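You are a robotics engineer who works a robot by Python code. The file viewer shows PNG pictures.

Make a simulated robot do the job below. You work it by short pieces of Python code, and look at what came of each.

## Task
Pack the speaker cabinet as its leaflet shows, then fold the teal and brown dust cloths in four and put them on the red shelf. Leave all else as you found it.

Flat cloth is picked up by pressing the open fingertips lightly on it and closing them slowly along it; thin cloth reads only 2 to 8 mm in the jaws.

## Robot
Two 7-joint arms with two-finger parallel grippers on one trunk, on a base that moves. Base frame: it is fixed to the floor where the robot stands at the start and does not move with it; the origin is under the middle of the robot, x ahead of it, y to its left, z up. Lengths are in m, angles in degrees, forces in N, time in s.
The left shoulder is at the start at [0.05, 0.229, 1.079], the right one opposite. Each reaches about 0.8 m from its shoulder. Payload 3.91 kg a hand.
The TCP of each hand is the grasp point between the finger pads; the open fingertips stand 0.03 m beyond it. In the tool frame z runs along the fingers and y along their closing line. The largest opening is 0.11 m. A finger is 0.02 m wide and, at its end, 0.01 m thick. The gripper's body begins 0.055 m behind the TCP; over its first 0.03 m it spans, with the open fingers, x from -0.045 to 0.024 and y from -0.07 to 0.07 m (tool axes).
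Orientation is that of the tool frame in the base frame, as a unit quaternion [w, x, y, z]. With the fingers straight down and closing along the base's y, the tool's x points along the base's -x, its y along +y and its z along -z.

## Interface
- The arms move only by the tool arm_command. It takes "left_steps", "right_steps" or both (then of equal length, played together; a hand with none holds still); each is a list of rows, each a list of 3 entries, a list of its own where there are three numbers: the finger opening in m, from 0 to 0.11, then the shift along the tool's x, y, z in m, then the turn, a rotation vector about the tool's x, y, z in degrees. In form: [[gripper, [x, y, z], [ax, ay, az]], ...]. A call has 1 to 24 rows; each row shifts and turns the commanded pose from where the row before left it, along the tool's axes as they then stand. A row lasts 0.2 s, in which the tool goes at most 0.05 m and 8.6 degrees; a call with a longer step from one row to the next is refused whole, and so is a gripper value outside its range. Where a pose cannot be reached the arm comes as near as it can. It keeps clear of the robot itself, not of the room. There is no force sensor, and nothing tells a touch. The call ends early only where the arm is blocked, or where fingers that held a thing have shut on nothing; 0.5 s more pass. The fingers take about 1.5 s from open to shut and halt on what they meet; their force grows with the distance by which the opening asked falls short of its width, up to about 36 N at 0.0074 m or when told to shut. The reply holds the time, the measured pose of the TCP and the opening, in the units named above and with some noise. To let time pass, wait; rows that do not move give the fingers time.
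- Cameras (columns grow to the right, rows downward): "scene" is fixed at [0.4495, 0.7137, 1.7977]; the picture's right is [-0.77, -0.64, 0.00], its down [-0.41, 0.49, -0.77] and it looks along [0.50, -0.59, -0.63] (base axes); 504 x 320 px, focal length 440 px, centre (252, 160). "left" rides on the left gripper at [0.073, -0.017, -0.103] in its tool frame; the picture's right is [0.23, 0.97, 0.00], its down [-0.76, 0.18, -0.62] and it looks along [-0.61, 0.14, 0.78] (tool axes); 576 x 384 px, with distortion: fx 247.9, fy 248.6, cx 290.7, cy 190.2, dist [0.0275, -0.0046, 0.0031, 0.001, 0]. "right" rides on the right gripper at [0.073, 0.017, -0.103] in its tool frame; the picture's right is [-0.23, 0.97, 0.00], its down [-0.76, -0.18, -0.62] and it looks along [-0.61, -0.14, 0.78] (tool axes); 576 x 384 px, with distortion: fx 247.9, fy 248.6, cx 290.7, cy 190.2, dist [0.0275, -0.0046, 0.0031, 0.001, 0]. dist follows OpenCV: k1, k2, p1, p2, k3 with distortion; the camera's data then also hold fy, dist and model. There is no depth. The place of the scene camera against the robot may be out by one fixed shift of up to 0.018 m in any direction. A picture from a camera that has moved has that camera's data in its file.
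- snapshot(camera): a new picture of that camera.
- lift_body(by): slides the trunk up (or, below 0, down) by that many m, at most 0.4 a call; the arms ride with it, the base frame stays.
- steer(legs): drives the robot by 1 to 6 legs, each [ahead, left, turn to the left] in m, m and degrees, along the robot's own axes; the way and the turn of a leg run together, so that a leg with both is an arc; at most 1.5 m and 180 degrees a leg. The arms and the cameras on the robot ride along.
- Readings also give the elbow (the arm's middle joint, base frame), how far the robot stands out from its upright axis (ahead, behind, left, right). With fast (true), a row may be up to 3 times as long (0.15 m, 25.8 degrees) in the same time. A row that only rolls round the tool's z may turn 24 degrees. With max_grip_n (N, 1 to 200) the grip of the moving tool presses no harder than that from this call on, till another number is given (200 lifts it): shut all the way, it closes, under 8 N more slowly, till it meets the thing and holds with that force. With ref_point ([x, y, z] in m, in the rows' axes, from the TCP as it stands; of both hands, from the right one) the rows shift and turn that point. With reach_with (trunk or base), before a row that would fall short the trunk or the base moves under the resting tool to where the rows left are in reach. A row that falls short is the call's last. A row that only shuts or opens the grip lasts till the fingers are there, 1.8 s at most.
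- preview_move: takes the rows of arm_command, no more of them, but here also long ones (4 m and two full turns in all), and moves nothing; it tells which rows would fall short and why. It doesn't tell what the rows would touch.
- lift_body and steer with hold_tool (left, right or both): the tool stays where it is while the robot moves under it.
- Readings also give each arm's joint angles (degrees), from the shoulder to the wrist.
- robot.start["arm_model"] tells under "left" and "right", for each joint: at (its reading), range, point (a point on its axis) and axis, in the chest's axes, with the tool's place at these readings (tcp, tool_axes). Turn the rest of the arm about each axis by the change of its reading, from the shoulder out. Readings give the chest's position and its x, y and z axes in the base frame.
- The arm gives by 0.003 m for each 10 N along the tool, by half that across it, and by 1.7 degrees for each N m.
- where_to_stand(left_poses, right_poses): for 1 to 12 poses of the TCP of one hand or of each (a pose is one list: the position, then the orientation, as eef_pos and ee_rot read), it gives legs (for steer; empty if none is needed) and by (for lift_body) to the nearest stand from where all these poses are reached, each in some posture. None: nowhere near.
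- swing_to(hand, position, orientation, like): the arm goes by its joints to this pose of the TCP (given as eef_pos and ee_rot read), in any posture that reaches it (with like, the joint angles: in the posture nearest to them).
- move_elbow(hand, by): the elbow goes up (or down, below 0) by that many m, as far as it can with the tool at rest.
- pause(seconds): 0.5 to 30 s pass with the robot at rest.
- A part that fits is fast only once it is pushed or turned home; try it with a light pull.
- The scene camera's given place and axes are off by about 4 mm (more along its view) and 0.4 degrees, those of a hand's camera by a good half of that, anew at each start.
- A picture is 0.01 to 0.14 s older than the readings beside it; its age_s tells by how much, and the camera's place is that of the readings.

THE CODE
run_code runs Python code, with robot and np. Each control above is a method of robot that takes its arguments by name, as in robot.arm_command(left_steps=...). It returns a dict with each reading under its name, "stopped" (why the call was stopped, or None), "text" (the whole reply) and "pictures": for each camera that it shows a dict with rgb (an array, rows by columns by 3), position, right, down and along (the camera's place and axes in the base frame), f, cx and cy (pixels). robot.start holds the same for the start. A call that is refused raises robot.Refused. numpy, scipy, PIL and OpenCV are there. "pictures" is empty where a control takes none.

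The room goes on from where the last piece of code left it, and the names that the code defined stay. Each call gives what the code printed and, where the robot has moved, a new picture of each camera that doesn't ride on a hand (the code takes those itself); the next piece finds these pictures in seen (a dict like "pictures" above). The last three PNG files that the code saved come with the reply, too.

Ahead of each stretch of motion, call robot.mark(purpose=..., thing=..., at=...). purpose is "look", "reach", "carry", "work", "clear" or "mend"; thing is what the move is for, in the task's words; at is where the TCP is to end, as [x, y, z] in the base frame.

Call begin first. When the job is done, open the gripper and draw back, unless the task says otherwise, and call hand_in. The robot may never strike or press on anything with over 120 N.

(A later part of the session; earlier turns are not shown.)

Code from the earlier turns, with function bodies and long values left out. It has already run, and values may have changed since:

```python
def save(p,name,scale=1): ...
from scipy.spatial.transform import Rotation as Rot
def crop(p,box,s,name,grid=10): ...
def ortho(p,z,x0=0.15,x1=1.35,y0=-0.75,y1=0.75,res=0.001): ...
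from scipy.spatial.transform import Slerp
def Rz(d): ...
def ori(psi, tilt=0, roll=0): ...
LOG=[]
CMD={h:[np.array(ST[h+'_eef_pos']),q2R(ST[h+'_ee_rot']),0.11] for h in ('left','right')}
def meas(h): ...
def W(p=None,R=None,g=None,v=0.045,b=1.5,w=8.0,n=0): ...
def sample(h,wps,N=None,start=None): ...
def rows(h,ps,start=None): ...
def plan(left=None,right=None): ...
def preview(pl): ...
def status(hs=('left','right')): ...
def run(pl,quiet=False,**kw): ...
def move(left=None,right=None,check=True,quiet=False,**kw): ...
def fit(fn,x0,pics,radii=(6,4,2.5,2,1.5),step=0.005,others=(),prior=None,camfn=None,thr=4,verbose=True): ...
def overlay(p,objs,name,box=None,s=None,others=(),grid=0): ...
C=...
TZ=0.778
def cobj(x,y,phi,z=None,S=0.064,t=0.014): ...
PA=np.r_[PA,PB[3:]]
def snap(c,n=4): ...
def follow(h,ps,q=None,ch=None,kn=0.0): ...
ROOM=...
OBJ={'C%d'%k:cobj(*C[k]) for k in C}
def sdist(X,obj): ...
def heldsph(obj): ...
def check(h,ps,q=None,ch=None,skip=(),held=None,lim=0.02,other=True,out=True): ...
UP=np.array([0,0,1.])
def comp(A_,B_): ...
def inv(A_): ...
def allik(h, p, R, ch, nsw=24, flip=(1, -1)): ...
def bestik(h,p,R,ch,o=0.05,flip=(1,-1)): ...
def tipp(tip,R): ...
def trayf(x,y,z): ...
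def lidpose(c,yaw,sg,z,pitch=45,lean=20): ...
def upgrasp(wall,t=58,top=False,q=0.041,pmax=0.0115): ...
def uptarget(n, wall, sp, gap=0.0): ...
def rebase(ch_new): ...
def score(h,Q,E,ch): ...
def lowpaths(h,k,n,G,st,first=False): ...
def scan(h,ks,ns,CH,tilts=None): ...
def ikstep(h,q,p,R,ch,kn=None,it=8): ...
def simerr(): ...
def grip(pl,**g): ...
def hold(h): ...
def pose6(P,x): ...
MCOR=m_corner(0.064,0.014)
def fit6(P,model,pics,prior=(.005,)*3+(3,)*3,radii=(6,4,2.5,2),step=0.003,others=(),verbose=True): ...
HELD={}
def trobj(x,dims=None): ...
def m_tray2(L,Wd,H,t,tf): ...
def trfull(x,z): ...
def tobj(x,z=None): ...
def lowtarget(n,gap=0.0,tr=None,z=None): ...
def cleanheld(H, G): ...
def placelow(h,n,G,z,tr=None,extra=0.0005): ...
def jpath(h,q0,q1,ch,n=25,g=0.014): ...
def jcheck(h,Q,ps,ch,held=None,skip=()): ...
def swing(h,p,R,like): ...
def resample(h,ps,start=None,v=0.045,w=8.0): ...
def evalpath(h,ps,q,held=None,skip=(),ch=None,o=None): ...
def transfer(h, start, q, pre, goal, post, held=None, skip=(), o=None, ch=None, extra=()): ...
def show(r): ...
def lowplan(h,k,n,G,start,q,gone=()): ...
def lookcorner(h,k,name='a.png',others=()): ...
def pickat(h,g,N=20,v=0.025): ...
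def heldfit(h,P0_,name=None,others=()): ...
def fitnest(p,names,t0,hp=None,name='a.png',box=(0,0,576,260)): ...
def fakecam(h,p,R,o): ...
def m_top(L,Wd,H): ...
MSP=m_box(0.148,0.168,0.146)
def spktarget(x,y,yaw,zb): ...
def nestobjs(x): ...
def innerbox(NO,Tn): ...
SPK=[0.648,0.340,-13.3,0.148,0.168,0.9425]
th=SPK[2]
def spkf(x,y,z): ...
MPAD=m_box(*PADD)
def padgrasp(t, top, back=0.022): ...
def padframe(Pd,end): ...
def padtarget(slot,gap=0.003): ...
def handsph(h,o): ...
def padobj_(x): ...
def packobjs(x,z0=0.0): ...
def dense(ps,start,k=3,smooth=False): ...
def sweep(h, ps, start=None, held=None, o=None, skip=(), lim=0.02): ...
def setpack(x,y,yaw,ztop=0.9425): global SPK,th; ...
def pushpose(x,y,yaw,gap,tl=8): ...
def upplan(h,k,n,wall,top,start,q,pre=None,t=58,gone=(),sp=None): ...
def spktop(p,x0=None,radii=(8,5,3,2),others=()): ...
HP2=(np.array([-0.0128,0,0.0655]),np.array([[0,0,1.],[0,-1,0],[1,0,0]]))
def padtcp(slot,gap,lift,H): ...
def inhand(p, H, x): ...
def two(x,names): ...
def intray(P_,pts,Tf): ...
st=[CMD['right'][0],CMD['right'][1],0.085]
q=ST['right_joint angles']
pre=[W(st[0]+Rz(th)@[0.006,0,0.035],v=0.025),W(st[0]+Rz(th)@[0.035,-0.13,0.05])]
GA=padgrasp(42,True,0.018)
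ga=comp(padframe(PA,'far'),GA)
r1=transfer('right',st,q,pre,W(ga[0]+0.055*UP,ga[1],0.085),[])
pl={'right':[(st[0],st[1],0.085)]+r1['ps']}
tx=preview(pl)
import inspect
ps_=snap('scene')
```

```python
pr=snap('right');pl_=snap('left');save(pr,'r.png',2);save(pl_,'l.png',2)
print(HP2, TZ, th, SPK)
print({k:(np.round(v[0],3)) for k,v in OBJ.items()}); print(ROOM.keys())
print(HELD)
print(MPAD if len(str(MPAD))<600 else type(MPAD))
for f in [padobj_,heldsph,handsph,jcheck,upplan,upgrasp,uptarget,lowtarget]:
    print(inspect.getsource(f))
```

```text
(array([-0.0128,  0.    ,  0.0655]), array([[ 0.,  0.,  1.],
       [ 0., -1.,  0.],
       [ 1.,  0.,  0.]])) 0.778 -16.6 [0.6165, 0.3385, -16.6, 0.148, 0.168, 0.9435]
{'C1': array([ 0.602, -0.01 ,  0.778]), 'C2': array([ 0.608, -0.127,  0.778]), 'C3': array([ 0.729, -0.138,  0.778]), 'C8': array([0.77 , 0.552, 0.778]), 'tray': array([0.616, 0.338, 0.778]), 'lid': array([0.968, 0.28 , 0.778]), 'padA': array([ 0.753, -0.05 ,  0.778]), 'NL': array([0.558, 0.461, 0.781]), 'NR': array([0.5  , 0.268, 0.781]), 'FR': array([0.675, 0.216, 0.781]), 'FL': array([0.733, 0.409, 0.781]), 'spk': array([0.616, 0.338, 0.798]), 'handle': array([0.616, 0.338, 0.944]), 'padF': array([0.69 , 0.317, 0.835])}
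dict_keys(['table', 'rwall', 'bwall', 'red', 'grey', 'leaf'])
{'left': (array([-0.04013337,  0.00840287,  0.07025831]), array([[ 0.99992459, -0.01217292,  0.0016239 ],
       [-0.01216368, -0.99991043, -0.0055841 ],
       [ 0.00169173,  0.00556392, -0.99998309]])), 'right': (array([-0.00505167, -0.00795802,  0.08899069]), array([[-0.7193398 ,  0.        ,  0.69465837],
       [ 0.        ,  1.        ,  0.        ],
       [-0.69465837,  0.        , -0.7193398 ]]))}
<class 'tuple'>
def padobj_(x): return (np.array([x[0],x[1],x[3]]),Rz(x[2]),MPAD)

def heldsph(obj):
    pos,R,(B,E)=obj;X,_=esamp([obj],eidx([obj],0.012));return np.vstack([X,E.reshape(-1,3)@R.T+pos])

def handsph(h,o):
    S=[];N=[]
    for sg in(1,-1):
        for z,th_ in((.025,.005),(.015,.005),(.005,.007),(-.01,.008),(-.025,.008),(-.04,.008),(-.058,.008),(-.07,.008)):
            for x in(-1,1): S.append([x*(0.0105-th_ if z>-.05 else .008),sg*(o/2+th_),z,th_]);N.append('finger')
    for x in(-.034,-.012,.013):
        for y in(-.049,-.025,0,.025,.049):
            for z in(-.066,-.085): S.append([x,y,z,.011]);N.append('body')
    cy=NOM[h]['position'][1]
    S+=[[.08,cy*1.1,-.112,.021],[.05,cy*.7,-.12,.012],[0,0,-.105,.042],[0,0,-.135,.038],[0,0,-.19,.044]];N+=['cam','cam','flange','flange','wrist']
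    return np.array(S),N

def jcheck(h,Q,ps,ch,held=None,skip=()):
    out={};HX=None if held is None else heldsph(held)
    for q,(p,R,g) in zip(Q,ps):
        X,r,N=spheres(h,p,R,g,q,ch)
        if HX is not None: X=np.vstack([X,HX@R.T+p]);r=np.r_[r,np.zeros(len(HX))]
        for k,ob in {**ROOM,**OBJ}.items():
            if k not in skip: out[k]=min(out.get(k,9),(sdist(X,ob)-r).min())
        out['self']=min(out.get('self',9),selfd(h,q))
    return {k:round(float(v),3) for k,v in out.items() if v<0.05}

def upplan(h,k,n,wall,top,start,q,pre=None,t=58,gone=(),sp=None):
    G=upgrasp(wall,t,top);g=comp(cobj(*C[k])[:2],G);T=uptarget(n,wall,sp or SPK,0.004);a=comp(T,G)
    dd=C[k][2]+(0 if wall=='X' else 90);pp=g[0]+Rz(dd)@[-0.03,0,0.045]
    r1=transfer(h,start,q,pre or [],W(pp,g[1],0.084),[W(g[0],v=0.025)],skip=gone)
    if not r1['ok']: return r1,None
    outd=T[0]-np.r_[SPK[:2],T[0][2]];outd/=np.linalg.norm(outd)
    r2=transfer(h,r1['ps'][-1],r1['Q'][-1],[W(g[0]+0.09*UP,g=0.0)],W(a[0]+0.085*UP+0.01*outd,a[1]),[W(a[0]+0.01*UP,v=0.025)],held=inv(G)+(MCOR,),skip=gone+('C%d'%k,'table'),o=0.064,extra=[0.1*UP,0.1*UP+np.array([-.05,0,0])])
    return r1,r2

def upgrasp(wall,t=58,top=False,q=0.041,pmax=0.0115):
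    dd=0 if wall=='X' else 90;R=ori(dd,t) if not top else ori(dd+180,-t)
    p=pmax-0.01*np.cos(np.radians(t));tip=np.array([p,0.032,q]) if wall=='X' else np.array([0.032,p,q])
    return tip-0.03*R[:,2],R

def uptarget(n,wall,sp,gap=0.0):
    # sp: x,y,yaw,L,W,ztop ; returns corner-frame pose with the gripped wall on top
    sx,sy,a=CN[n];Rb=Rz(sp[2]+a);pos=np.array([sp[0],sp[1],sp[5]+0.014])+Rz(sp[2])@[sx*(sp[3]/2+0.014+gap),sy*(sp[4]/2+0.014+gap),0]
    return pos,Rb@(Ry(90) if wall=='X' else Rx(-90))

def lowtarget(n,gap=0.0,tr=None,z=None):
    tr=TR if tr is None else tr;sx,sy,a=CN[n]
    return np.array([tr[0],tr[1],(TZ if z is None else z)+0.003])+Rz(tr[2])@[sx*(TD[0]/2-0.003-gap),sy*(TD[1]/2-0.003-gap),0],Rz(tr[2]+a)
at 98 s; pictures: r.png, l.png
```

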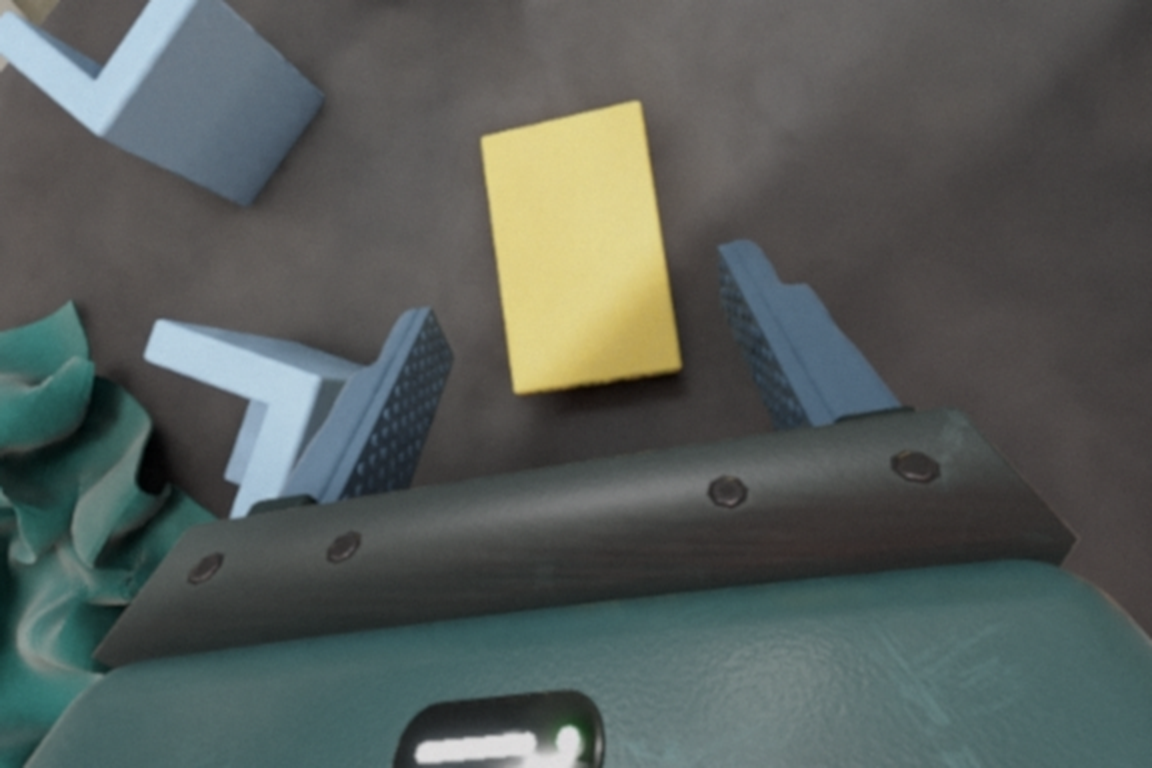

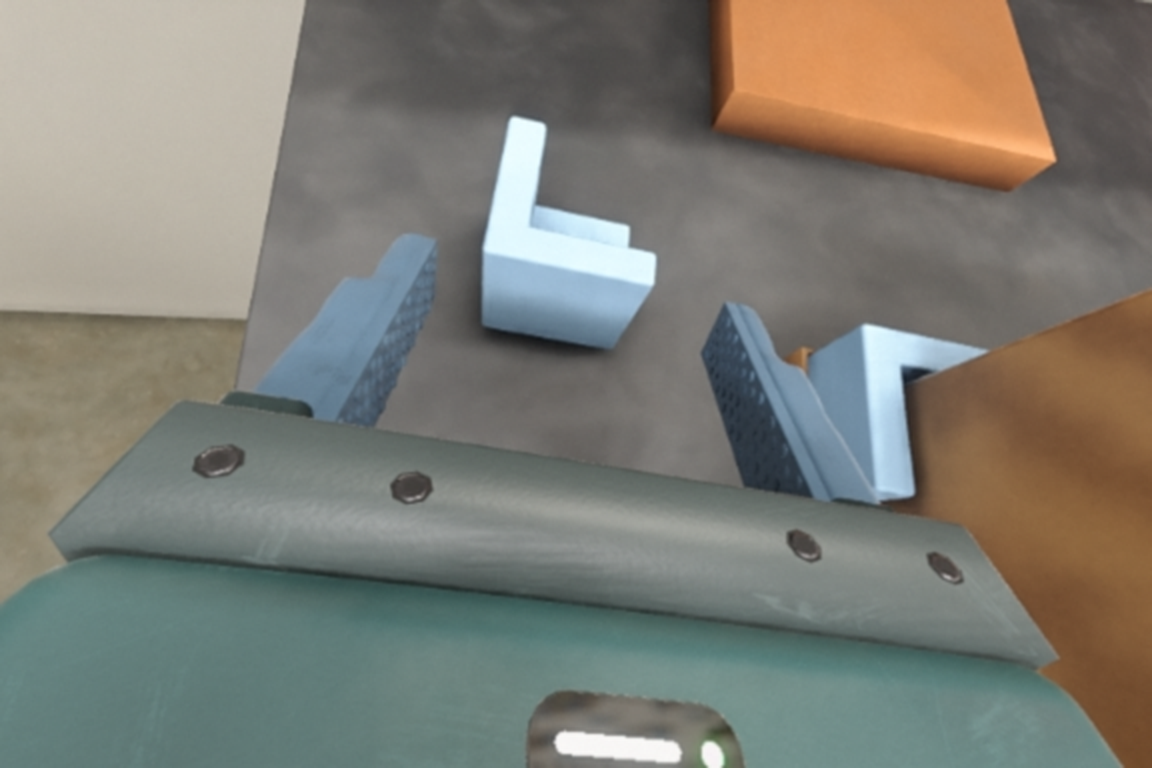

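```python
c0=np.array([SPK[0],SPK[1],TZ])
for i,(q0,pp,st) in list(enumerate(LOG))[-9:]:
    for h,ps in pp.items():
        print(i,h,len(ps),'t',st.get('time'),[ (Rz(-th)@(p[0]-c0)).round(4).tolist() for p in (ps if len(ps)<10 and h=='right' else [ps[0],ps[-1]])],ps[-1][2],st[h+'_opening'])
```

```text
29 right 11 t 75.3 [[0.0545, -0.1643, 0.0614], [-0.119, 0.0017, 0.2373]] 0.0 0.0661
30 left 15 t 78.7 [[-0.1458, 0.1744, 0.1881], [0.0548, 0.2051, 0.1362]] 0.08 0.0798
30 right 15 t 78.7 [[-0.1208, -0.0002, 0.238], [-0.1443, -0.0184, 0.2773]] 0.0 0.0661
31 left 10 t 81.2 [[0.0516, 0.1941, 0.1362], [0.0105, 0.0985, 0.1362]] 0.08 0.0798
32 left 16 t 85.0 [[0.0105, 0.1193, 0.1481], [0.0372, 0.2158, 0.1019]] 0.084 0.0836
32 right 16 t 85.0 [[-0.1465, -0.0149, 0.276], [-0.1495, -0.0001, 0.2353]] 0.0 0.0661
33 right 9 t 87.2 [[-0.1495, -0.0001, 0.2353], [-0.1396, 0.0017, 0.236], [-0.1317, 0.0018, 0.2424], [-0.1237, 0.0017, 0.2489], [-0.115, 0.0016, 0.2546], [-0.1057, 0.0015, 0.2594], [-0.096, 0.0014, 0.2632], [-0.086, 0.0013, 0.2661], [-0.0758, 0.0011, 0.2679]] 0.0 0.0672
34 right 12 t 90.1 [[-0.0811, 0.0011, 0.2836], [0.0968, -0.0, 0.1975]] 0.0 0.0665
35 right 7 t 91.8 [[0.0945, 0.0012, 0.1969], [0.0924, 0.0024, 0.1958], [0.0921, 0.0026, 0.1824], [0.0921, 0.0026, 0.1674], [0.0921, 0.0026, 0.1538], [0.0921, 0.0026, 0.1417], [0.0921, 0.0026, 0.1303]] 0.0 0.0665
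36 right 12 t 94.9 [[0.0921, 0.0026, 0.1303], [0.1827, -0.2046, 0.1486]] 0.085 0.0843
37 right 13 t 98.2 [[0.1912, -0.2163, 0.1438], [0.2926, -0.3571, 0.086]] 0.085 0.0843
at 98 s; pictures: none, as the robot has not moved
```

```python
gA=comp((np.array([pa_[0],pa_[1],0.781]),Rz(pa_[2]+180)),GA);print(gA[0],CMD['right'][0])
OBJ['padA']=padobj_([pa_[0],pa_[1],pa_[2],0.778])
p1=sample('right',[W(gA[0],gA[1],v=0.025)]);Q1,E,res=check('right',p1,skip=('padA',));sweep('right',p1,skip=('padA',))
HA=inv(GA)+(MPAD,)
Rv=ori(th,0)
arc=[[0.1495,0.2353],[0.1396,0.236],[0.1317,0.2424],[0.1237,0.2489],[0.115,0.2546],[0.1057,0.2594],[0.096,0.2632],[0.086,0.2661],[0.0758,0.2679]]
pre=spkf(0.165,0,0.238)
s0=(gA[0],gA[1],0.0)
print('pre',pre)
for vias in ([W(gA[0]+[-0.02,0.03,0.06],b=3)],[W(gA[0]+[-0.03,0.04,0.07],b=3)],[W(gA[0]+[0,0.0,0.04],b=3)]):
    r=transfer('right',s0,Q1[-1],vias,W(pre,Rv,0.0),[],held=HA,skip=('padA','table'),o=0.066,extra=[np.array([0.03,0,0.03]),np.array([-0.04,0,0.02])])
    print(show(r));sweep('right',r['ps'],start=s0,held=HA,o=0.066,skip=('padA',),lim=0.035)
```

```text
[ 0.79388641 -0.09276359  0.81198565] [ 0.79488351 -0.0873252   0.86398565]
  right n 3 ikerr 0.0000 margin [ 87.  73.  47.  63. 114.  17.  46.] qend [  79.   72. -100.   65.  -49.   94. -126.] {('table', 'finger'): (0.0067, 2)}
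  sweep right 3 {('table', 'finger'): (0.0067, 3.0)}
pre [0.77462322 0.29136142 1.016     ]
({'ok': False, 'cost': 672, 'm': 18, 'c': {'red': 0.015, 'grey': 0.025, 'C1': 0.018, 'spk': 0.003, 'padF': 0.011}, 'tr': 262, 'n': 11}, [107.0, 22.0, -94.0, 76.0, -75.0, 97.0, -86.0])
  sweep right 11 {('table', 'held'): (0.0151, 0.3), ('C3', 'finger'): (0.0323, 0.3), ('C1', 'held'): (0.0144, 3.3), ('red', 'wrist'): (0.0134, 7.0), ('grey', 'wrist'): (0.0209, 6.7), ('spk', 'held'): (0.0033, 8.3), ('leaf', 'wrist'): (0.0325, 7.0), ('padF', 'held'): (0.011, 9.0)}
({'ok': False, 'cost': 757, 'm': 18, 'c': {'red': 0.015, 'grey': 0.029, 'C1': 0.019, 'spk': -0.001, 'padF': 0.013}, 'tr': 267, 'n': 11}, [107.0, 22.0, -94.0, 76.0, -75.0, 97.0, -86.0])
  sweep right 11 {('table', 'held'): (0.0147, 0.3), ('C3', 'finger'): (0.0316, 0.7), ('C1', 'held'): (0.0163, 3.3), ('red', 'wrist'): (0.0136, 7.0), ('grey', 'wrist'): (0.025, 6.7), ('spk', 'held'): (-0.0008, 8.0), ('padF', 'held'): (0.0128, 9.0)}
({'ok': False, 'cost': 726, 'm': 18, 'c': {'red': 0.014, 'grey': 0.018, 'leaf': 0.028, 'C1': 0.021, 'spk': 0.011, 'padF': 0.011}, 'tr': 256, 'n': 11}, [108.0, 22.0, -94.0, 76.0, -75.0, 96.0, -86.0])
  sweep right 11 {('table', 'held'): (0.0158, 0.3), ('C3', 'finger'): (0.0323, 0.3), ('C1', 'held'): (0.0176, 3.7), ('red', 'wrist'): (0.0124, 7.0), ('grey', 'wrist'): (0.0143, 6.7), ('leaf', 'wrist'): (0.0257, 7.0), ('FR', 'held'): (0.0313, 7.0), ('spk', 'held'): (0.0109, 8.3), ('padF', 'held'): (0.0106, 9.0)}
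at 98 s; pictures: none, as the robot has not moved
```

```python
from scipy.optimize import minimize
def clearances(h,ps,start,held=None,o=None,skip=(),sub=2):
    HX=None if held is None else heldsph(held);out=[]
    allp=dense(ps,start,sub,False)+dense(ps,start,sub,True)
    S,N=handsph(h,ps[-1][2] if o is None else o)
    if HX is not None: S=np.vstack([S,np.c_[HX,np.zeros(len(HX))]])
    X=np.concatenate([S[:,:3]@R.T+p for p,R,g in allp]);r=np.tile(S[:,3],len(allp))
    return {k:(sdist(X,ob)-r).reshape(2,-1,len(S)).min(2).min(0) for k,ob in {**ROOM,**OBJ}.items() if k not in skip}
def optvia(h,start,mk,x0,held=None,o=None,skip=(),want=0.028,ends=0.035,it=250,sc=0.03):
    # mk(x)->waypoints; clearance wanted grows with the distance from both ends
    def cost(x):
        ps=sample(h,mk(x),N=14,start=start);c=clearances(h,ps,start,held,o,skip,2)
        P=np.array([p[0] for p in dense(ps,start,2,False)]);s=np.r_[0,np.cumsum(np.linalg.norm(np.diff(P,axis=0),axis=1))];s=s+np.linalg.norm(P[0]-start[0])
        J=s[-1]
        for k,d in c.items():
            w=np.minimum(want+(0.012 if k in ROOM and k!='table' else 0),np.minimum(d[0]+0.3*s,d[-1]+0.3*(s[-1]-s)))
            J+=40*np.maximum(0,w-d).max()
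        return J
    x0=np.array(x0,float);r=minimize(cost,x0,method='Nelder-Mead',options=dict(maxfev=it,initial_simplex=np.vstack([x0,x0+sc*np.eye(len(x0))]),xatol=1e-3,fatol=1e-3));return r.x,r.fun
sl_=Slerp([0,1],Rot.from_matrix([gA[1],Rv]))
pre=spkf(0.162,0,0.240)
mk=lambda x:[W(gA[0]+x[:3],sl_(0.12).as_matrix(),b=3),W(x[3:6],sl_(0.85).as_matrix(),b=4),W(pre+x[6:9],Rv,b=2),W(pre,Rv,v=0.03)]
import time;t0=time.time()
x,J=optvia('right',s0,mk,[-0.02,0.02,0.06,0.72,0.13,1.02,0,-0.05,0.035],held=HA,o=0.066,skip=('padA',),it=300);print(x.round(3),J,time.time()-t0)
p2=sample('right',mk(x),start=s0);sweep('right',p2,start=s0,held=HA,o=0.066,skip=('padA',),lim=0.04);r=evalpath('right',p2,Q1[-1],HA,('padA','table'),None,0.066);print(show(r))
```

```text
[ 0.03   0.04   0.113  0.699  0.133  0.888 -0.008 -0.112  0.109] 0.7552455135294258 8.514164686203003
  sweep right 19 {('table', 'held'): (0.0153, 0.3), ('C3', 'finger'): (0.0373, 0.3), ('C1', 'held'): (0.0316, 5.3), ('FR', 'held'): (0.0267, 9.0), ('spk', 'held'): (0.0189, 19.0), ('grey', 'body'): (0.0397, 17.3), ('padF', 'held'): (0.0345, 19.0)}
({'ok': True, 'cost': 561, 'm': 12, 'c': {'FR': 0.027, 'spk': 0.019}, 'tr': 371, 'n': 19}, [116.0, 21.0, -107.0, 76.0, -65.0, 89.0, -88.0])
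at 98 s; pictures: none, as the robot has not moved
```

```python
for x in ([-0.02,0.02,0.07,0.70,0.13,1.04,-0.005,-0.03,0.06],[-0.025,0.025,0.085,0.69,0.12,1.04,-0.005,-0.02,0.065],[-0.02,0.03,0.085,0.71,0.14,1.03,0.0,-0.03,0.05]):
    x=np.array(x);p2=sample('right',mk(x),start=s0);sweep('right',p2,start=s0,held=HA,o=0.066,skip=('padA',),lim=0.04);r=evalpath('right',p2,Q1[-1],HA,('padA','table'),None,0.066);print(show(r))
```

```text
sweep right 14 {('table', 'held'): (0.0142, 0.3), ('C3', 'finger'): (0.0306, 0.7), ('C1', 'held'): (0.0368, 3.7), ('red', 'wrist'): (-0.0095, 5.3), ('spk', 'held'): (0.0189, 14.0), ('padF', 'held'): (0.0345, 14.0)}
({'ok': False, 'cost': 1058, 'm': 15, 'c': {'red': -0.006, 'spk': 0.019}, 'tr': 298, 'n': 14}, [113.0, 22.0, -102.0, 76.0, -69.0, 92.0, -87.0])
  sweep right 14 {('table', 'held'): (0.015, 0.3), ('C3', 'finger'): (0.0305, 0.7), ('red', 'wrist'): (-0.0087, 5.0), ('spk', 'held'): (0.0189, 14.0), ('padF', 'held'): (0.0345, 14.0)}
({'ok': False, 'cost': 1128, 'm': 15, 'c': {'red': -0.009, 'spk': 0.019}, 'tr': 308, 'n': 14}, [113.0, 22.0, -102.0, 76.0, -68.0, 92.0, -87.0])
  sweep right 13 {('table', 'held'): (0.0149, 0.3), ('C3', 'finger'): (0.032, 0.3), ('red', 'wrist'): (-0.0133, 5.3), ('spk', 'held'): (0.0155, 8.7), ('grey', 'body'): (0.0393, 12.0), ('padF', 'held'): (0.0345, 13.0)}
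({'ok': False, 'cost': 1094, 'm': 16, 'c': {'red': -0.009, 'spk': 0.018}, 'tr': 284, 'n': 13}, [112.0, 22.0, -100.0, 76.0, -70.0, 93.0, -87.0])
at 98 s; pictures: none, as the robot has not moved
```

```python
mk=lambda x:[W(gA[0]+x[:3],sl_(0.25).as_matrix(),b=3),W(x[3:6],ori(th-10,x[9]*100),b=4),W(pre+x[6:9],ori(th,x[10]*100),b=3),W(pre,Rv,v=0.03)]
for x in ([-0.03,0.035,0.06,0.715,0.075,0.94,-0.02,-0.06,0.06,0,0.04],[-0.03,0.035,0.06,0.71,0.07,0.945,-0.02,-0.05,0.06,0.04,0.06],[-0.035,0.03,0.065,0.70,0.06,0.95,-0.02,-0.05,0.06,0.0,0.0],[-0.035,0.03,0.065,0.705,0.06,0.94,-0.03,-0.05,0.07,0.0,0.0]):
    x=np.array(x);p2=sample('right',mk(x),start=s0);sweep('right',p2,start=s0,held=HA,o=0.066,skip=('padA',),lim=0.04);r=evalpath('right',p2,Q1[-1],HA,('padA','table'),None,0.066);print(show(r))
```

```text
sweep right 14 {('table', 'held'): (0.0104, 0.3), ('C3', 'finger'): (0.0307, 0.7), ('C1', 'held'): (0.0048, 4.3), ('spk', 'held'): (0.0189, 14.0), ('padF', 'held'): (0.0345, 14.0), ('red', 'wrist'): (0.0391, 4.7)}
({'ok': True, 'cost': 487, 'm': 14, 'c': {'C1': 0.01, 'spk': 0.019}, 'tr': 347, 'n': 14}, [111.0, 22.0, -99.0, 76.0, -71.0, 94.0, -87.0])
  sweep right 14 {('table', 'held'): (0.0106, 0.3), ('C3', 'finger'): (0.0308, 0.7), ('C1', 'held'): (0.0046, 4.7), ('spk', 'held'): (0.0189, 14.0), ('padF', 'held'): (0.0345, 14.0)}
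({'ok': True, 'cost': 540, 'm': 15, 'c': {'C1': 0.006, 'spk': 0.019}, 'tr': 360, 'n': 14}, [111.0, 22.0, -99.0, 76.0, -71.0, 94.0, -87.0])
  sweep right 14 {('table', 'held'): (0.0111, 0.3), ('C3', 'finger'): (0.0282, 0.7), ('C1', 'held'): (0.0025, 4.7), ('red', 'wrist'): (0.0385, 4.3), ('spk', 'held'): (0.0171, 9.7), ('padF', 'held'): (0.0345, 14.0)}
({'ok': True, 'cost': 598, 'm': 14, 'c': {'C1': 0.003, 'spk': 0.019}, 'tr': 358, 'n': 14}, [112.0, 22.0, -100.0, 76.0, -70.0, 93.0, -87.0])
  sweep right 15 {('table', 'held'): (0.0108, 0.3), ('C3', 'finger'): (0.0282, 0.7), ('C1', 'held'): (-0.0001, 5.0), ('spk', 'held'): (0.0137, 10.0), ('padF', 'held'): (0.0345, 15.0)}
({'ok': True, 'cost': 655, 'm': 14, 'c': {'C1': 0.001, 'C3': 0.029, 'spk': 0.015}, 'tr': 365, 'n': 15}, [112.0, 22.0, -101.0, 76.0, -70.0, 93.0, -87.0])
at 98 s; pictures: none, as the robot has not moved
```

```python
def optvia(h,start,mk,x0,held=None,o=None,skip=(),want=0.028,it=300,sc=0.015,reg=3.0,slope=0.3):
    x0=np.array(x0,float)
    def cost(x):
        ps=sample(h,mk(x),N=14,start=start);c=clearances(h,ps,start,held,o,skip,2)
        P=np.array([p[0] for p in dense(ps,start,2,False)]);s=np.r_[0,np.cumsum(np.linalg.norm(np.diff(P,axis=0),axis=1))]
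        J=s[-1]+reg*np.sum((x-x0)**2)*10
        for k,d in c.items():
            w=np.minimum(want+(0.007 if k in ROOM and k!='table' else 0),np.minimum(d[0]+slope*s,d[-1]+slope*(s[-1]-s)))
            J+=40*np.maximum(0,w-d).max()
        return J
    r=minimize(cost,x0,method='Nelder-Mead',options=dict(maxfev=it,initial_simplex=np.vstack([x0,x0+sc*np.eye(len(x0))]),xatol=1e-3,fatol=1e-3));return r.x,r.fun
mk=lambda x:[W(gA[0]+x[:3],sl_(0.18).as_matrix(),b=3),W(x[3:6],ori(th-12,x[9]*100),b=4),W(pre+x[6:9],ori(th,x[10]*100),b=3),W(pre,Rv,v=0.03)]
x,J=optvia('right',s0,mk,[-0.02,0.04,0.07,0.72,0.09,0.96,-0.015,-0.06,0.06,0,0.03],held=HA,o=0.066,skip=('padA',),it=400);print(x.round(3),J)
p2=sample('right',mk(x),start=s0);sweep('right',p2,start=s0,held=HA,o=0.066,skip=('padA',),lim=0.04);r=evalpath('right',p2,Q1[-1],HA,('padA','table'),None,0.066);print(show(r));xA=x
```

```text
[-0.004  0.054  0.062  0.731  0.089  0.928  0.001 -0.055  0.046  0.012
  0.03 ] 0.5329642185304302
  sweep right 14 {('table', 'held'): (0.0112, 0.3), ('C3', 'finger'): (0.0369, 0.3), ('C1', 'held'): (0.0277, 4.3), ('red', 'wrist'): (0.035, 5.7), ('spk', 'held'): (0.0189, 14.0), ('grey', 'body'): (0.0389, 12.0), ('padF', 'held'): (0.0345, 14.0)}
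({'ok': True, 'cost': 460, 'm': 15, 'c': {'C1': 0.028, 'spk': 0.019}, 'tr': 320, 'n': 14}, [110.0, 22.0, -98.0, 76.0, -72.0, 94.0, -86.0])
at 98 s; pictures: none, as the robot has not moved
```

```python
robot.mark(purpose='reach',thing='front yellow pad',at=gA[0].tolist())
pickat('right',gA,N=15)
p=snap('right');P=fit6(comp(meas('right'),inv(GA)),MPAD,[p]);overlay(p,[P+(MPAD,)],'a.png',(100,0,476,280),3);print(comp(inv(meas('right')),P)[0],inv(GA)[0])
```

```text
right p [ 0.7942 -0.0934  0.8123] err mm [ 0.3 -0.6  0.3] deg [ 0.1 -0.   0.1] open 0.0661 q [77.3, 72.4, -97.7, 65.0, -49.8, 94.3, -125.9] elb [0.6079, -0.237, 1.0521]
  t 100.5 base [0.2549, 0.1743, 23.4] chest [0.2553, 0.1748, 1.0793] out [0.62, 0.3, 0.49, 0.62]
  fit [(114, 0.23)]
   d [-1.9  0.8 -1.4] [ 0.6  0.5 -0. ]
[ 0.02147138 -0.00068983  0.06285967] [ 2.09375948e-02 -4.40872848e-18  6.05476010e-02]
at 101 s; pictures: scene, a.png
```

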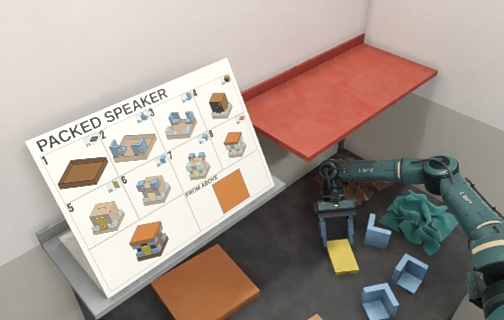

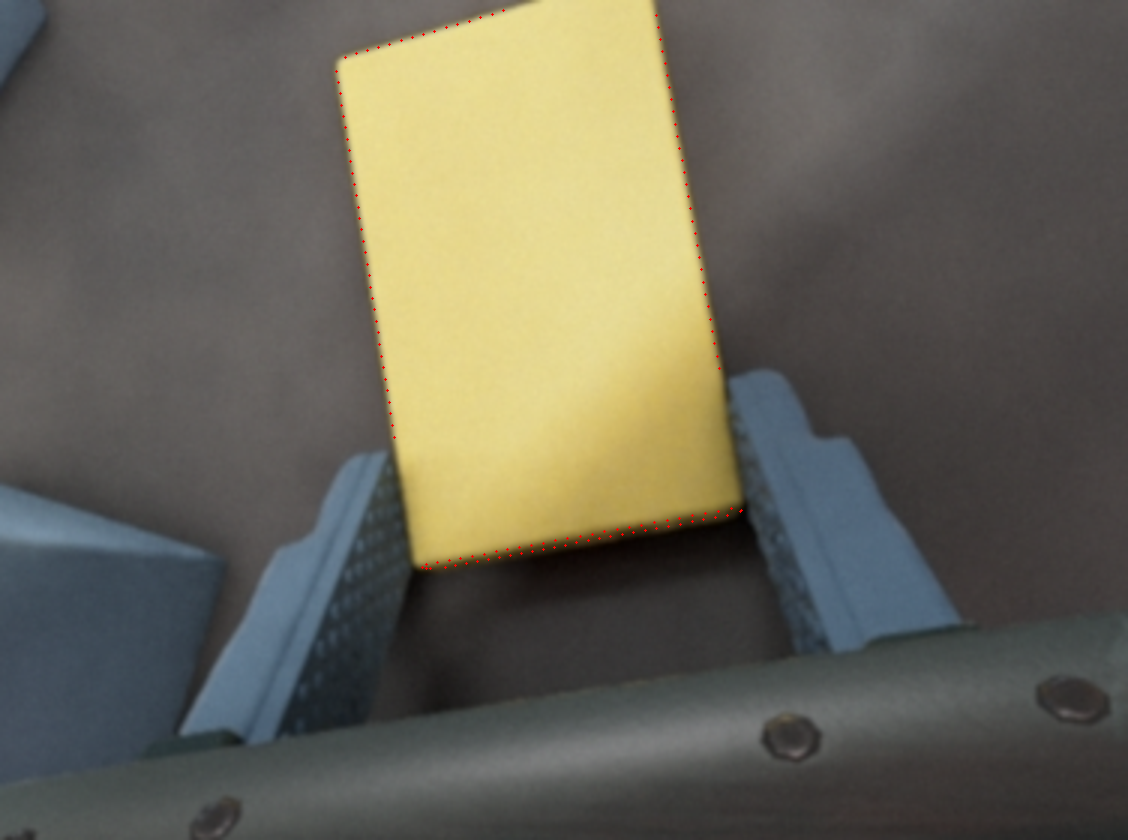

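```python
OBJ.pop('padA');HA=comp(inv(meas('right')),P)+(MPAD,)
pl={'right':sample('right',mk(xA))};t=preview(pl);print(t);sweep('right',pl['right'],held=HA,o=0.066,lim=0.03);check('right',pl['right'],held=HA)
if 'every row is in reach' in t:
    robot.mark(purpose='carry',thing='front yellow pad',at=pre.tolist())
    run(pl)
    p=snap('right');save(p,'r.png',2)
```

```text
every row is in reach
  sweep right 14 {('table', 'held'): (0.0105, 0.3), ('C1', 'held'): (0.0264, 4.3), ('spk', 'held'): (0.018, 14.0)}
  right n 14 ikerr 0.0001 margin [57. 45. 49. 31. 80. 15. 54.] qend [110.  22. -98.  76. -72.  95. -86.] {('red', 'wrist'): (0.0391, 5), ('grey', 'body'): (0.0389, 11), ('spk', 'held'): (0.018, 13)}
  right p [0.7715 0.2917 1.0182] err mm [-0.2 -0.5  0.2] deg [ 0.1 -0.   0. ] open 0.0661 q [105.6, 22.5, -90.4, 76.3, -77.2, 98.6, -85.3] elb [0.6921, 0.006, 1.158]
  t 103.8 base [0.2549, 0.1743, 23.4] chest [0.2553, 0.1746, 1.0791] out [0.62, 0.3, 0.49, 0.39]
at 104 s; pictures: scene, r.png
```

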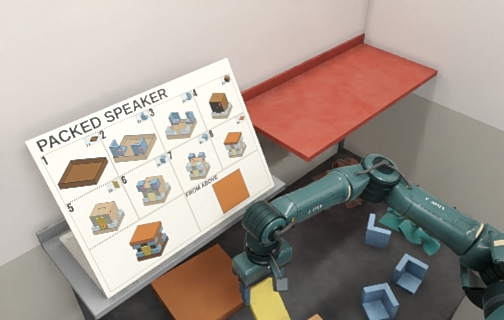

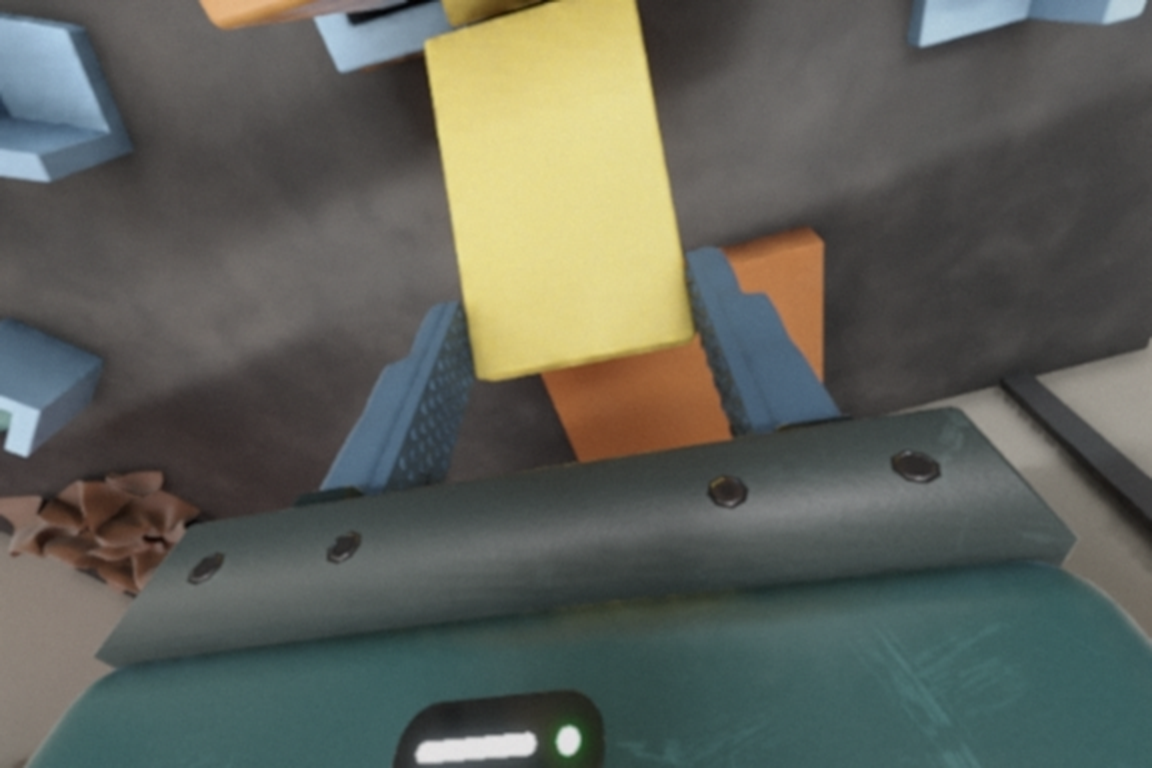

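```python
P=fit6(comp(meas('right'),HA[:2]),MPAD,[p])
objs=[P+(MPAD,)]+[OBJ[k] for k in('spk','FR','FL','padF','tray','C8','lid')]
overlay(p,objs,'a.png',(0,0,576,200),2.5)
HA=comp(inv(meas('right')),P)+(MPAD,)
low=P[0]+P[1]@[0.054,0,0.012];print(Rz(-th)@(low-c0),Rz(-th)@(P[0]+P[1]@[0.054,0,0.0]-c0))
ps=[(spkf(a,0,z),Rv,0.0) for a,z in arc]
check('right',ps,skip=())
```

```text
fit [(107, 0.19)]
   d [ 0.2 -0.1  0.4] [ 0.4 -0.4  0.6]
Traceback (most recent call last):
  File "code120", line 3, in <module>
    overlay(p,objs,'a.png',(0,0,576,200),2.5)
    ~~~~~~~^^^^^^^^^^^^^^^^^^^^^^^^^^^^^^^^^^
  File "code14", line 103, in overlay
    im=crop(p,box,s,name,grid);d=ImageDraw.Draw(im)
  File "code3", line 39, in crop
    im=Image.fromarray(rgb[y0:y1,x0:x1]).resize(((x1-x0)*s,(y1-y0)*s),Image.BICUBIC)
TypeError: 'float' object cannot be interpreted as an integer
at 104 s; pictures: none, as the robot has not moved
```

```python
overlay(p,objs,'a.png',(0,0,576,160),3)
HA=comp(inv(meas('right')),P)+(MPAD,)
low=P[0]+P[1]@[0.054,0,0.012];print(Rz(-th)@(low-c0),Rz(-th)@(P[0]+P[1]@[0.054,0,0.0]-c0))
ps=[(spkf(a,0,z),Rv,0.0) for a,z in arc]
check('right',ps,skip=())
```

```text
[ 0.09223572 -0.00143752  0.15095291] [ 0.10018532 -0.00123995  0.14196599]
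  right n 9 ikerr 0.0002 margin [56. 42. 53. 58. 88. 18. 89.] qend [114.  19. -94.  86. -68.  95. -72.] {}
at 104 s; pictures: a.png
```

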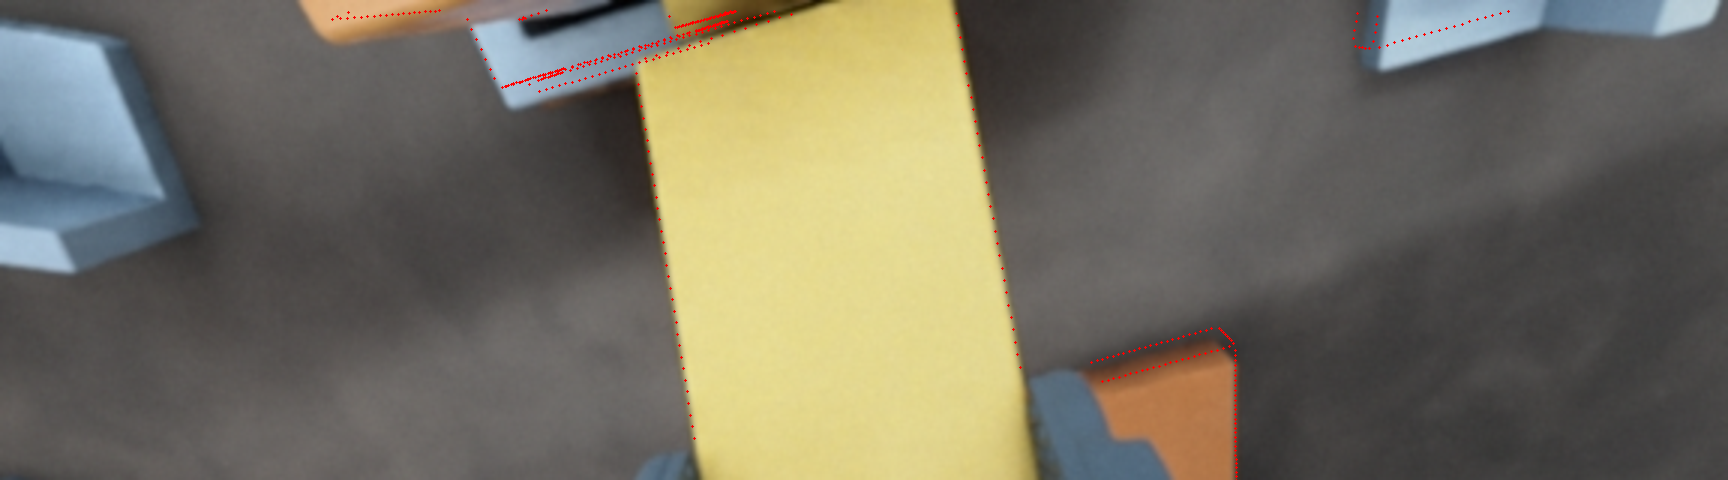

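```python
def shiftfit(p,keys,others=(),radii=(10,8,5,3,2),prior=(.01,.01,.003),step=0.003):
    return fit(lambda x:[(OBJ[k][0]+x,OBJ[k][1],OBJ[k][2]) for k in keys],[0,0,0.],[p],radii=radii,step=step,prior=list(prior),others=others)
for keys in (['FR'],['spk','FR','padF'],['lid'],['C8'],['C1']):
    try:
        d=shiftfit(p,keys,[P+(MPAD,)]);print(keys,(Rz(-th)@d).round(4))
    except Exception as e: print(keys,e)
d=shiftfit(p,['spk','FR','padF'],[P+(MPAD,)])
overlay(p,[P+(MPAD,)]+[(OBJ[k][0]+d,)+tuple(OBJ[k][1:]) for k in('spk','FR','FL','padF','tray','C8','lid','C1')],'a.png',(0,0,576,160),3)
```

```text
fit [(51, 0.5)]
['FR'] [0.0055 0.0013 0.003 ]
  fit [(104, 0.41)]
['spk', 'FR', 'padF'] [0.0036 0.0003 0.0007]
  fit [(107, 0.2)]
['lid'] [ 0.0026 -0.0032  0.0084]
  fit [(54, 0.26)]
['C8'] [0.0073 0.0034 0.0009]
  fit [(130, 0.3)]
['C1'] [ 0.0007  0.0015 -0.0007]
  fit [(104, 0.41)]
at 104 s; pictures: a.png
```

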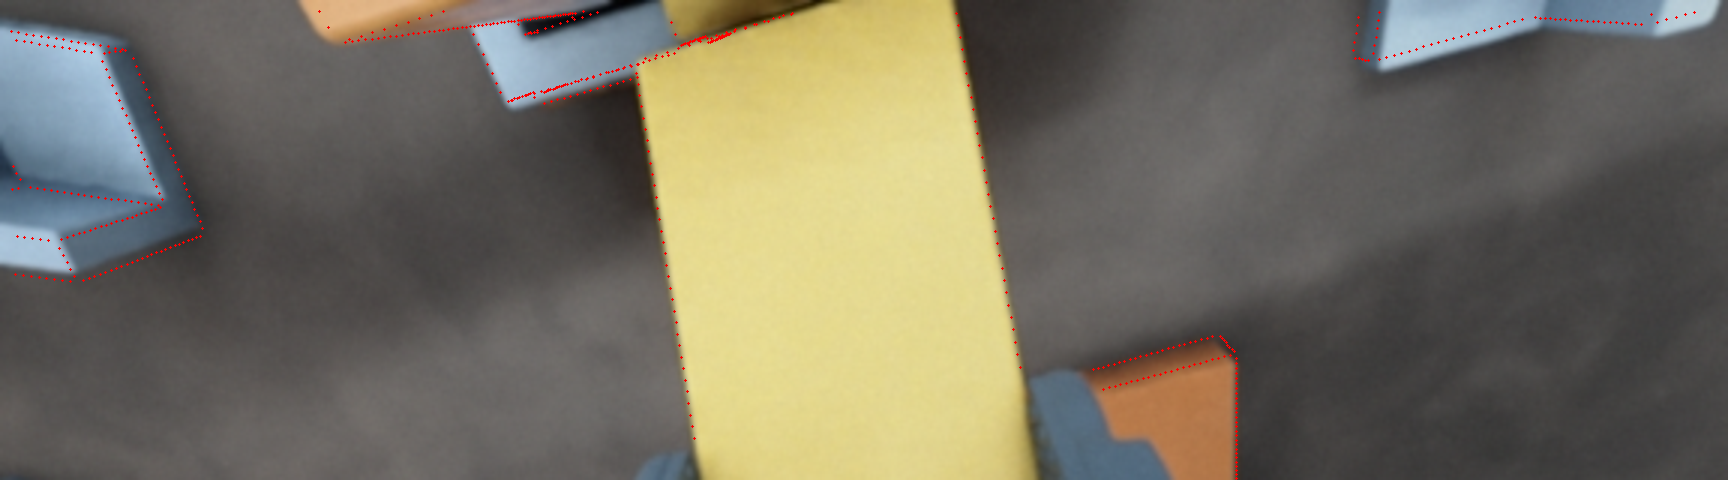

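```python
arc2=[[0.1535,0.2353]]+[[a+0.0038,z-0.001] for a,z in arc[1:]]
pl={'right':[(spkf(a,0.001,z),Rv,0.0) for a,z in arc2]};t=preview(pl);print(t)
if 'every row is in reach' in t:
    robot.mark(purpose='work',thing='front yellow pad',at=pl['right'][-1][0].tolist())
    run(pl,max_grip_n=3)
    p=snap('right');P=fit6(comp(meas('right'),HP2),MPAD,[p],prior=(.005,)*3+(5,)*3);print(comp(inv(meas('right')),P))
    overlay(p,[P+(MPAD,)]+[(OBJ[k][0]+d,)+tuple(OBJ[k][1:]) for k in('spk','FR','FL','handle','C8','lid','C1')],'a.png',(0,0,576,280),2)
```

```text
every row is in reach
  right p [0.692  0.3159 1.0441] err mm [-1.1 -0.8 -0.8] deg [ 0.1 -0.1  0. ] open 0.0672 q [108.8, 19.3, -87.2, 86.3, -72.7, 99.8, -71.1] elb [0.685, 0.0199, 1.177]
  t 106.0 base [0.2549, 0.1743, 23.4] chest [0.2553, 0.1748, 1.0791] out [0.62, 0.3, 0.49, 0.37]
  fit [(124, 0.22)]
   d [-2.  -0.6  6. ] [ 0.4 -2.6  0.8]
(array([-0.01111239, -0.0011186 ,  0.05945635]), array([[-0.04191133, -0.01491414,  0.99901001],
       [ 0.02030669, -0.99969476, -0.01407244],
       [ 0.99891495,  0.01969679,  0.04220139]]))
at 106 s; pictures: scene, a.png
```

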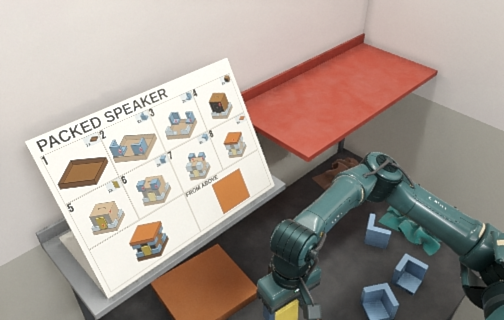

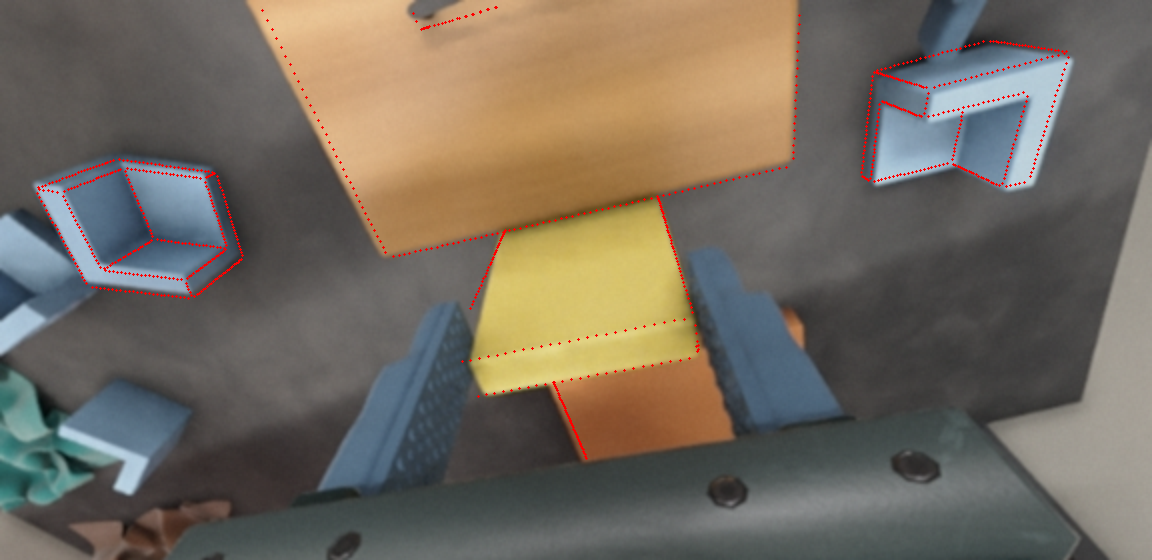

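```python
H2=(np.array([-0.0128,0,0.068]),HP2[1],MPAD)
tgt=spkf(-0.0945,0.001,0.200)
wp=[W(spkf(0.086,0.001,0.335),b=1.5),W(spkf(0.0,0.001,0.345),b=2),W(spkf(-0.112,0.001,0.335),b=1.5),W(spkf(-0.105,0.001,0.25),b=1.5),W(tgt,v=0.035)]
pl=plan(right=wp);t=preview(pl);print(t);sweep('right',pl['right'],held=H2,o=0.066,lim=0.03);Q,E,res=check('right',pl['right'],held=H2)
for i,(pp,R,g) in enumerate(pl['right']): print((Rz(-th)@(pp-c0)).round(3))
```

```text
every row is in reach
  sweep right 10 {('spk', 'held'): (0.0062, 0.3), ('NL', 'held'): (0.0113, 10.0), ('NR', 'held'): (0.012, 10.0)}
  right n 10 ikerr 0.0000 margin [41. 26. 46. 42. 95. 12. 98.] qend [ 120.    3. -101.  102.  -62.   76.  -47.] {('spk', 'held'): (0.0077, 9), ('NL', 'held'): (0.0113, 9), ('NR', 'held'): (0.012, 9), ('spk', 'finger'): (0.0128, 9)}
[0.083 0.001 0.308]
[0.068 0.001 0.334]
[0.029 0.001 0.341]
[-0.012  0.001  0.343]
[-0.054  0.001  0.34 ]
[-0.091  0.001  0.333]
[-0.108  0.001  0.308]
[-0.106  0.001  0.268]
[-0.101  0.001  0.232]
[-0.094  0.001  0.2  ]
at 106 s; pictures: scene
```

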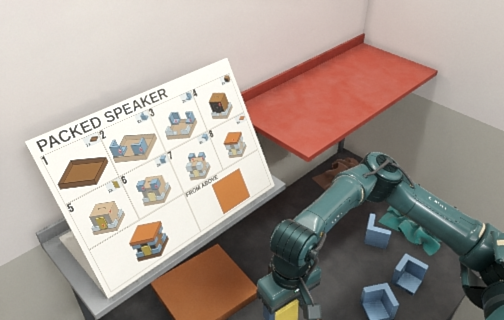

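```python
robot.mark(purpose='carry',thing='front yellow pad',at=spkf(-0.09,0.001,0.131).tolist())
run(pl,max_grip_n=12)
p=snap('right');P=fit6(comp(meas('right'),H2[:2]),MPAD,[p],prior=(.005,)*3+(5,)*3);print(comp(inv(meas('right')),P))
overlay(p,[P+(MPAD,)]+[(OBJ[k][0]+d,)+tuple(OBJ[k][1:]) for k in('spk','NR','NL','tray')],'a.png',(100,0,476,240),3);R30=p
```

```text
right p [0.5257 0.3657 0.9775] err mm [-0.5 -0.8 -0.5] deg [0. 0. 0.] open 0.0665 q [112.8, 4.1, -94.4, 102.4, -68.2, 82.9, -43.9] elb [0.657, 0.0973, 1.197]
  t 108.5 base [0.2549, 0.1743, 23.4] chest [0.2552, 0.1748, 1.0787] out [0.62, 0.3, 0.49, 0.3]
  fit [(116, 0.2)]
   d [ 0.6 -1.1 -4.1] [1.4 4.6 0.3]
(array([-0.01370763, -0.00085333,  0.07205711]), array([[ 8.31234898e-02, -4.93830168e-03,  9.96527019e-01],
       [ 4.98261572e-04, -9.99987391e-01, -4.99701118e-03],
       [ 9.96539130e-01,  9.11900127e-04, -8.31199812e-02]]))
at 108 s; pictures: scene, a.png
```

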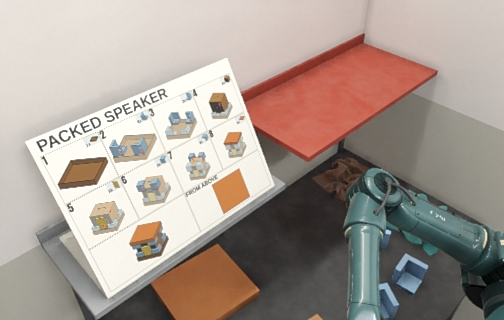

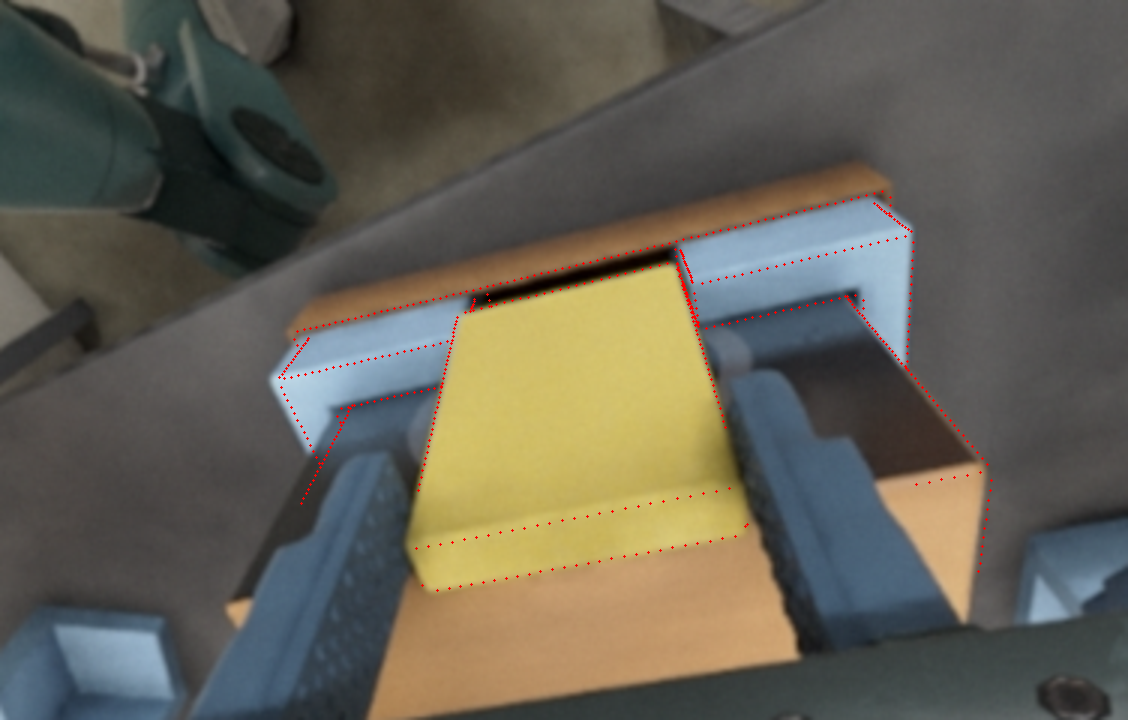

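```python
oth=[P+(MPAD,)]
res_={}
for k in ('NL','NR'):
    o=[OBJ['spk']]+oth
    x=fit(lambda x:[(OBJ[k][0]+d+Rz(th)@[x[0],x[1],x[2]],Rz(x[3])@OBJ[k][1],MCOR)],[0,0,0,0.],[p],radii=(5,3,2,1.5),step=0.002,prior=[.005,.005,.003,2],others=o)
    res_[k]=(OBJ[k][0]+d+Rz(th)@x[:3],Rz(x[3])@OBJ[k][1],MCOR);print(k,x.round(4),(Rz(-th)@(res_[k][0]-c0)).round(4))
x=fit(lambda x:[(OBJ['spk'][0]+d+Rz(th)@x[:3],Rz(x[3])@OBJ['spk'][1],MSP)],[0,0,0,0.],[p],radii=(5,3,2,1.5),step=0.002,prior=[.005,.005,.003,2],others=oth+list(res_.values()));print('spk',x.round(4),Rz(-th)@d+x[:3])
sp_=(OBJ['spk'][0]+d+Rz(th)@x[:3],Rz(x[3])@OBJ['spk'][1],MSP)
for sy in(-1,1):
    for zz in(0,0.012): print('padlow',(Rz(-th)@(P[0]+P[1]@[0.054,sy*0.0333,zz]-c0)).round(4))
overlay(p,oth+list(res_.values())+[sp_,(OBJ['tray'][0]+d,)+tuple(OBJ['tray'][1:])],'a.png',(160,40,440,180),5)
```

```text
fit [(181, 0.23)]
NL [-0.0034 -0.0016  0.0019  0.4074] [-0.0908  0.0996  0.0056]
  fit [(145, 0.36)]
NR [-0.0025 -0.0009  0.0025  0.0453] [-0.0899 -0.1017  0.0062]
  fit [(104, 0.22)]
spk [-0.0024 -0.003   0.0017 -0.8367] [ 0.00123982 -0.00275321  0.0023699 ]
padlow [-0.0858  0.0326  0.0737]
padlow [-0.0977  0.0325  0.0747]
padlow [-0.0854 -0.034   0.0736]
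padlow [-0.0973 -0.0341  0.0746]
at 108 s; pictures: a.png
```

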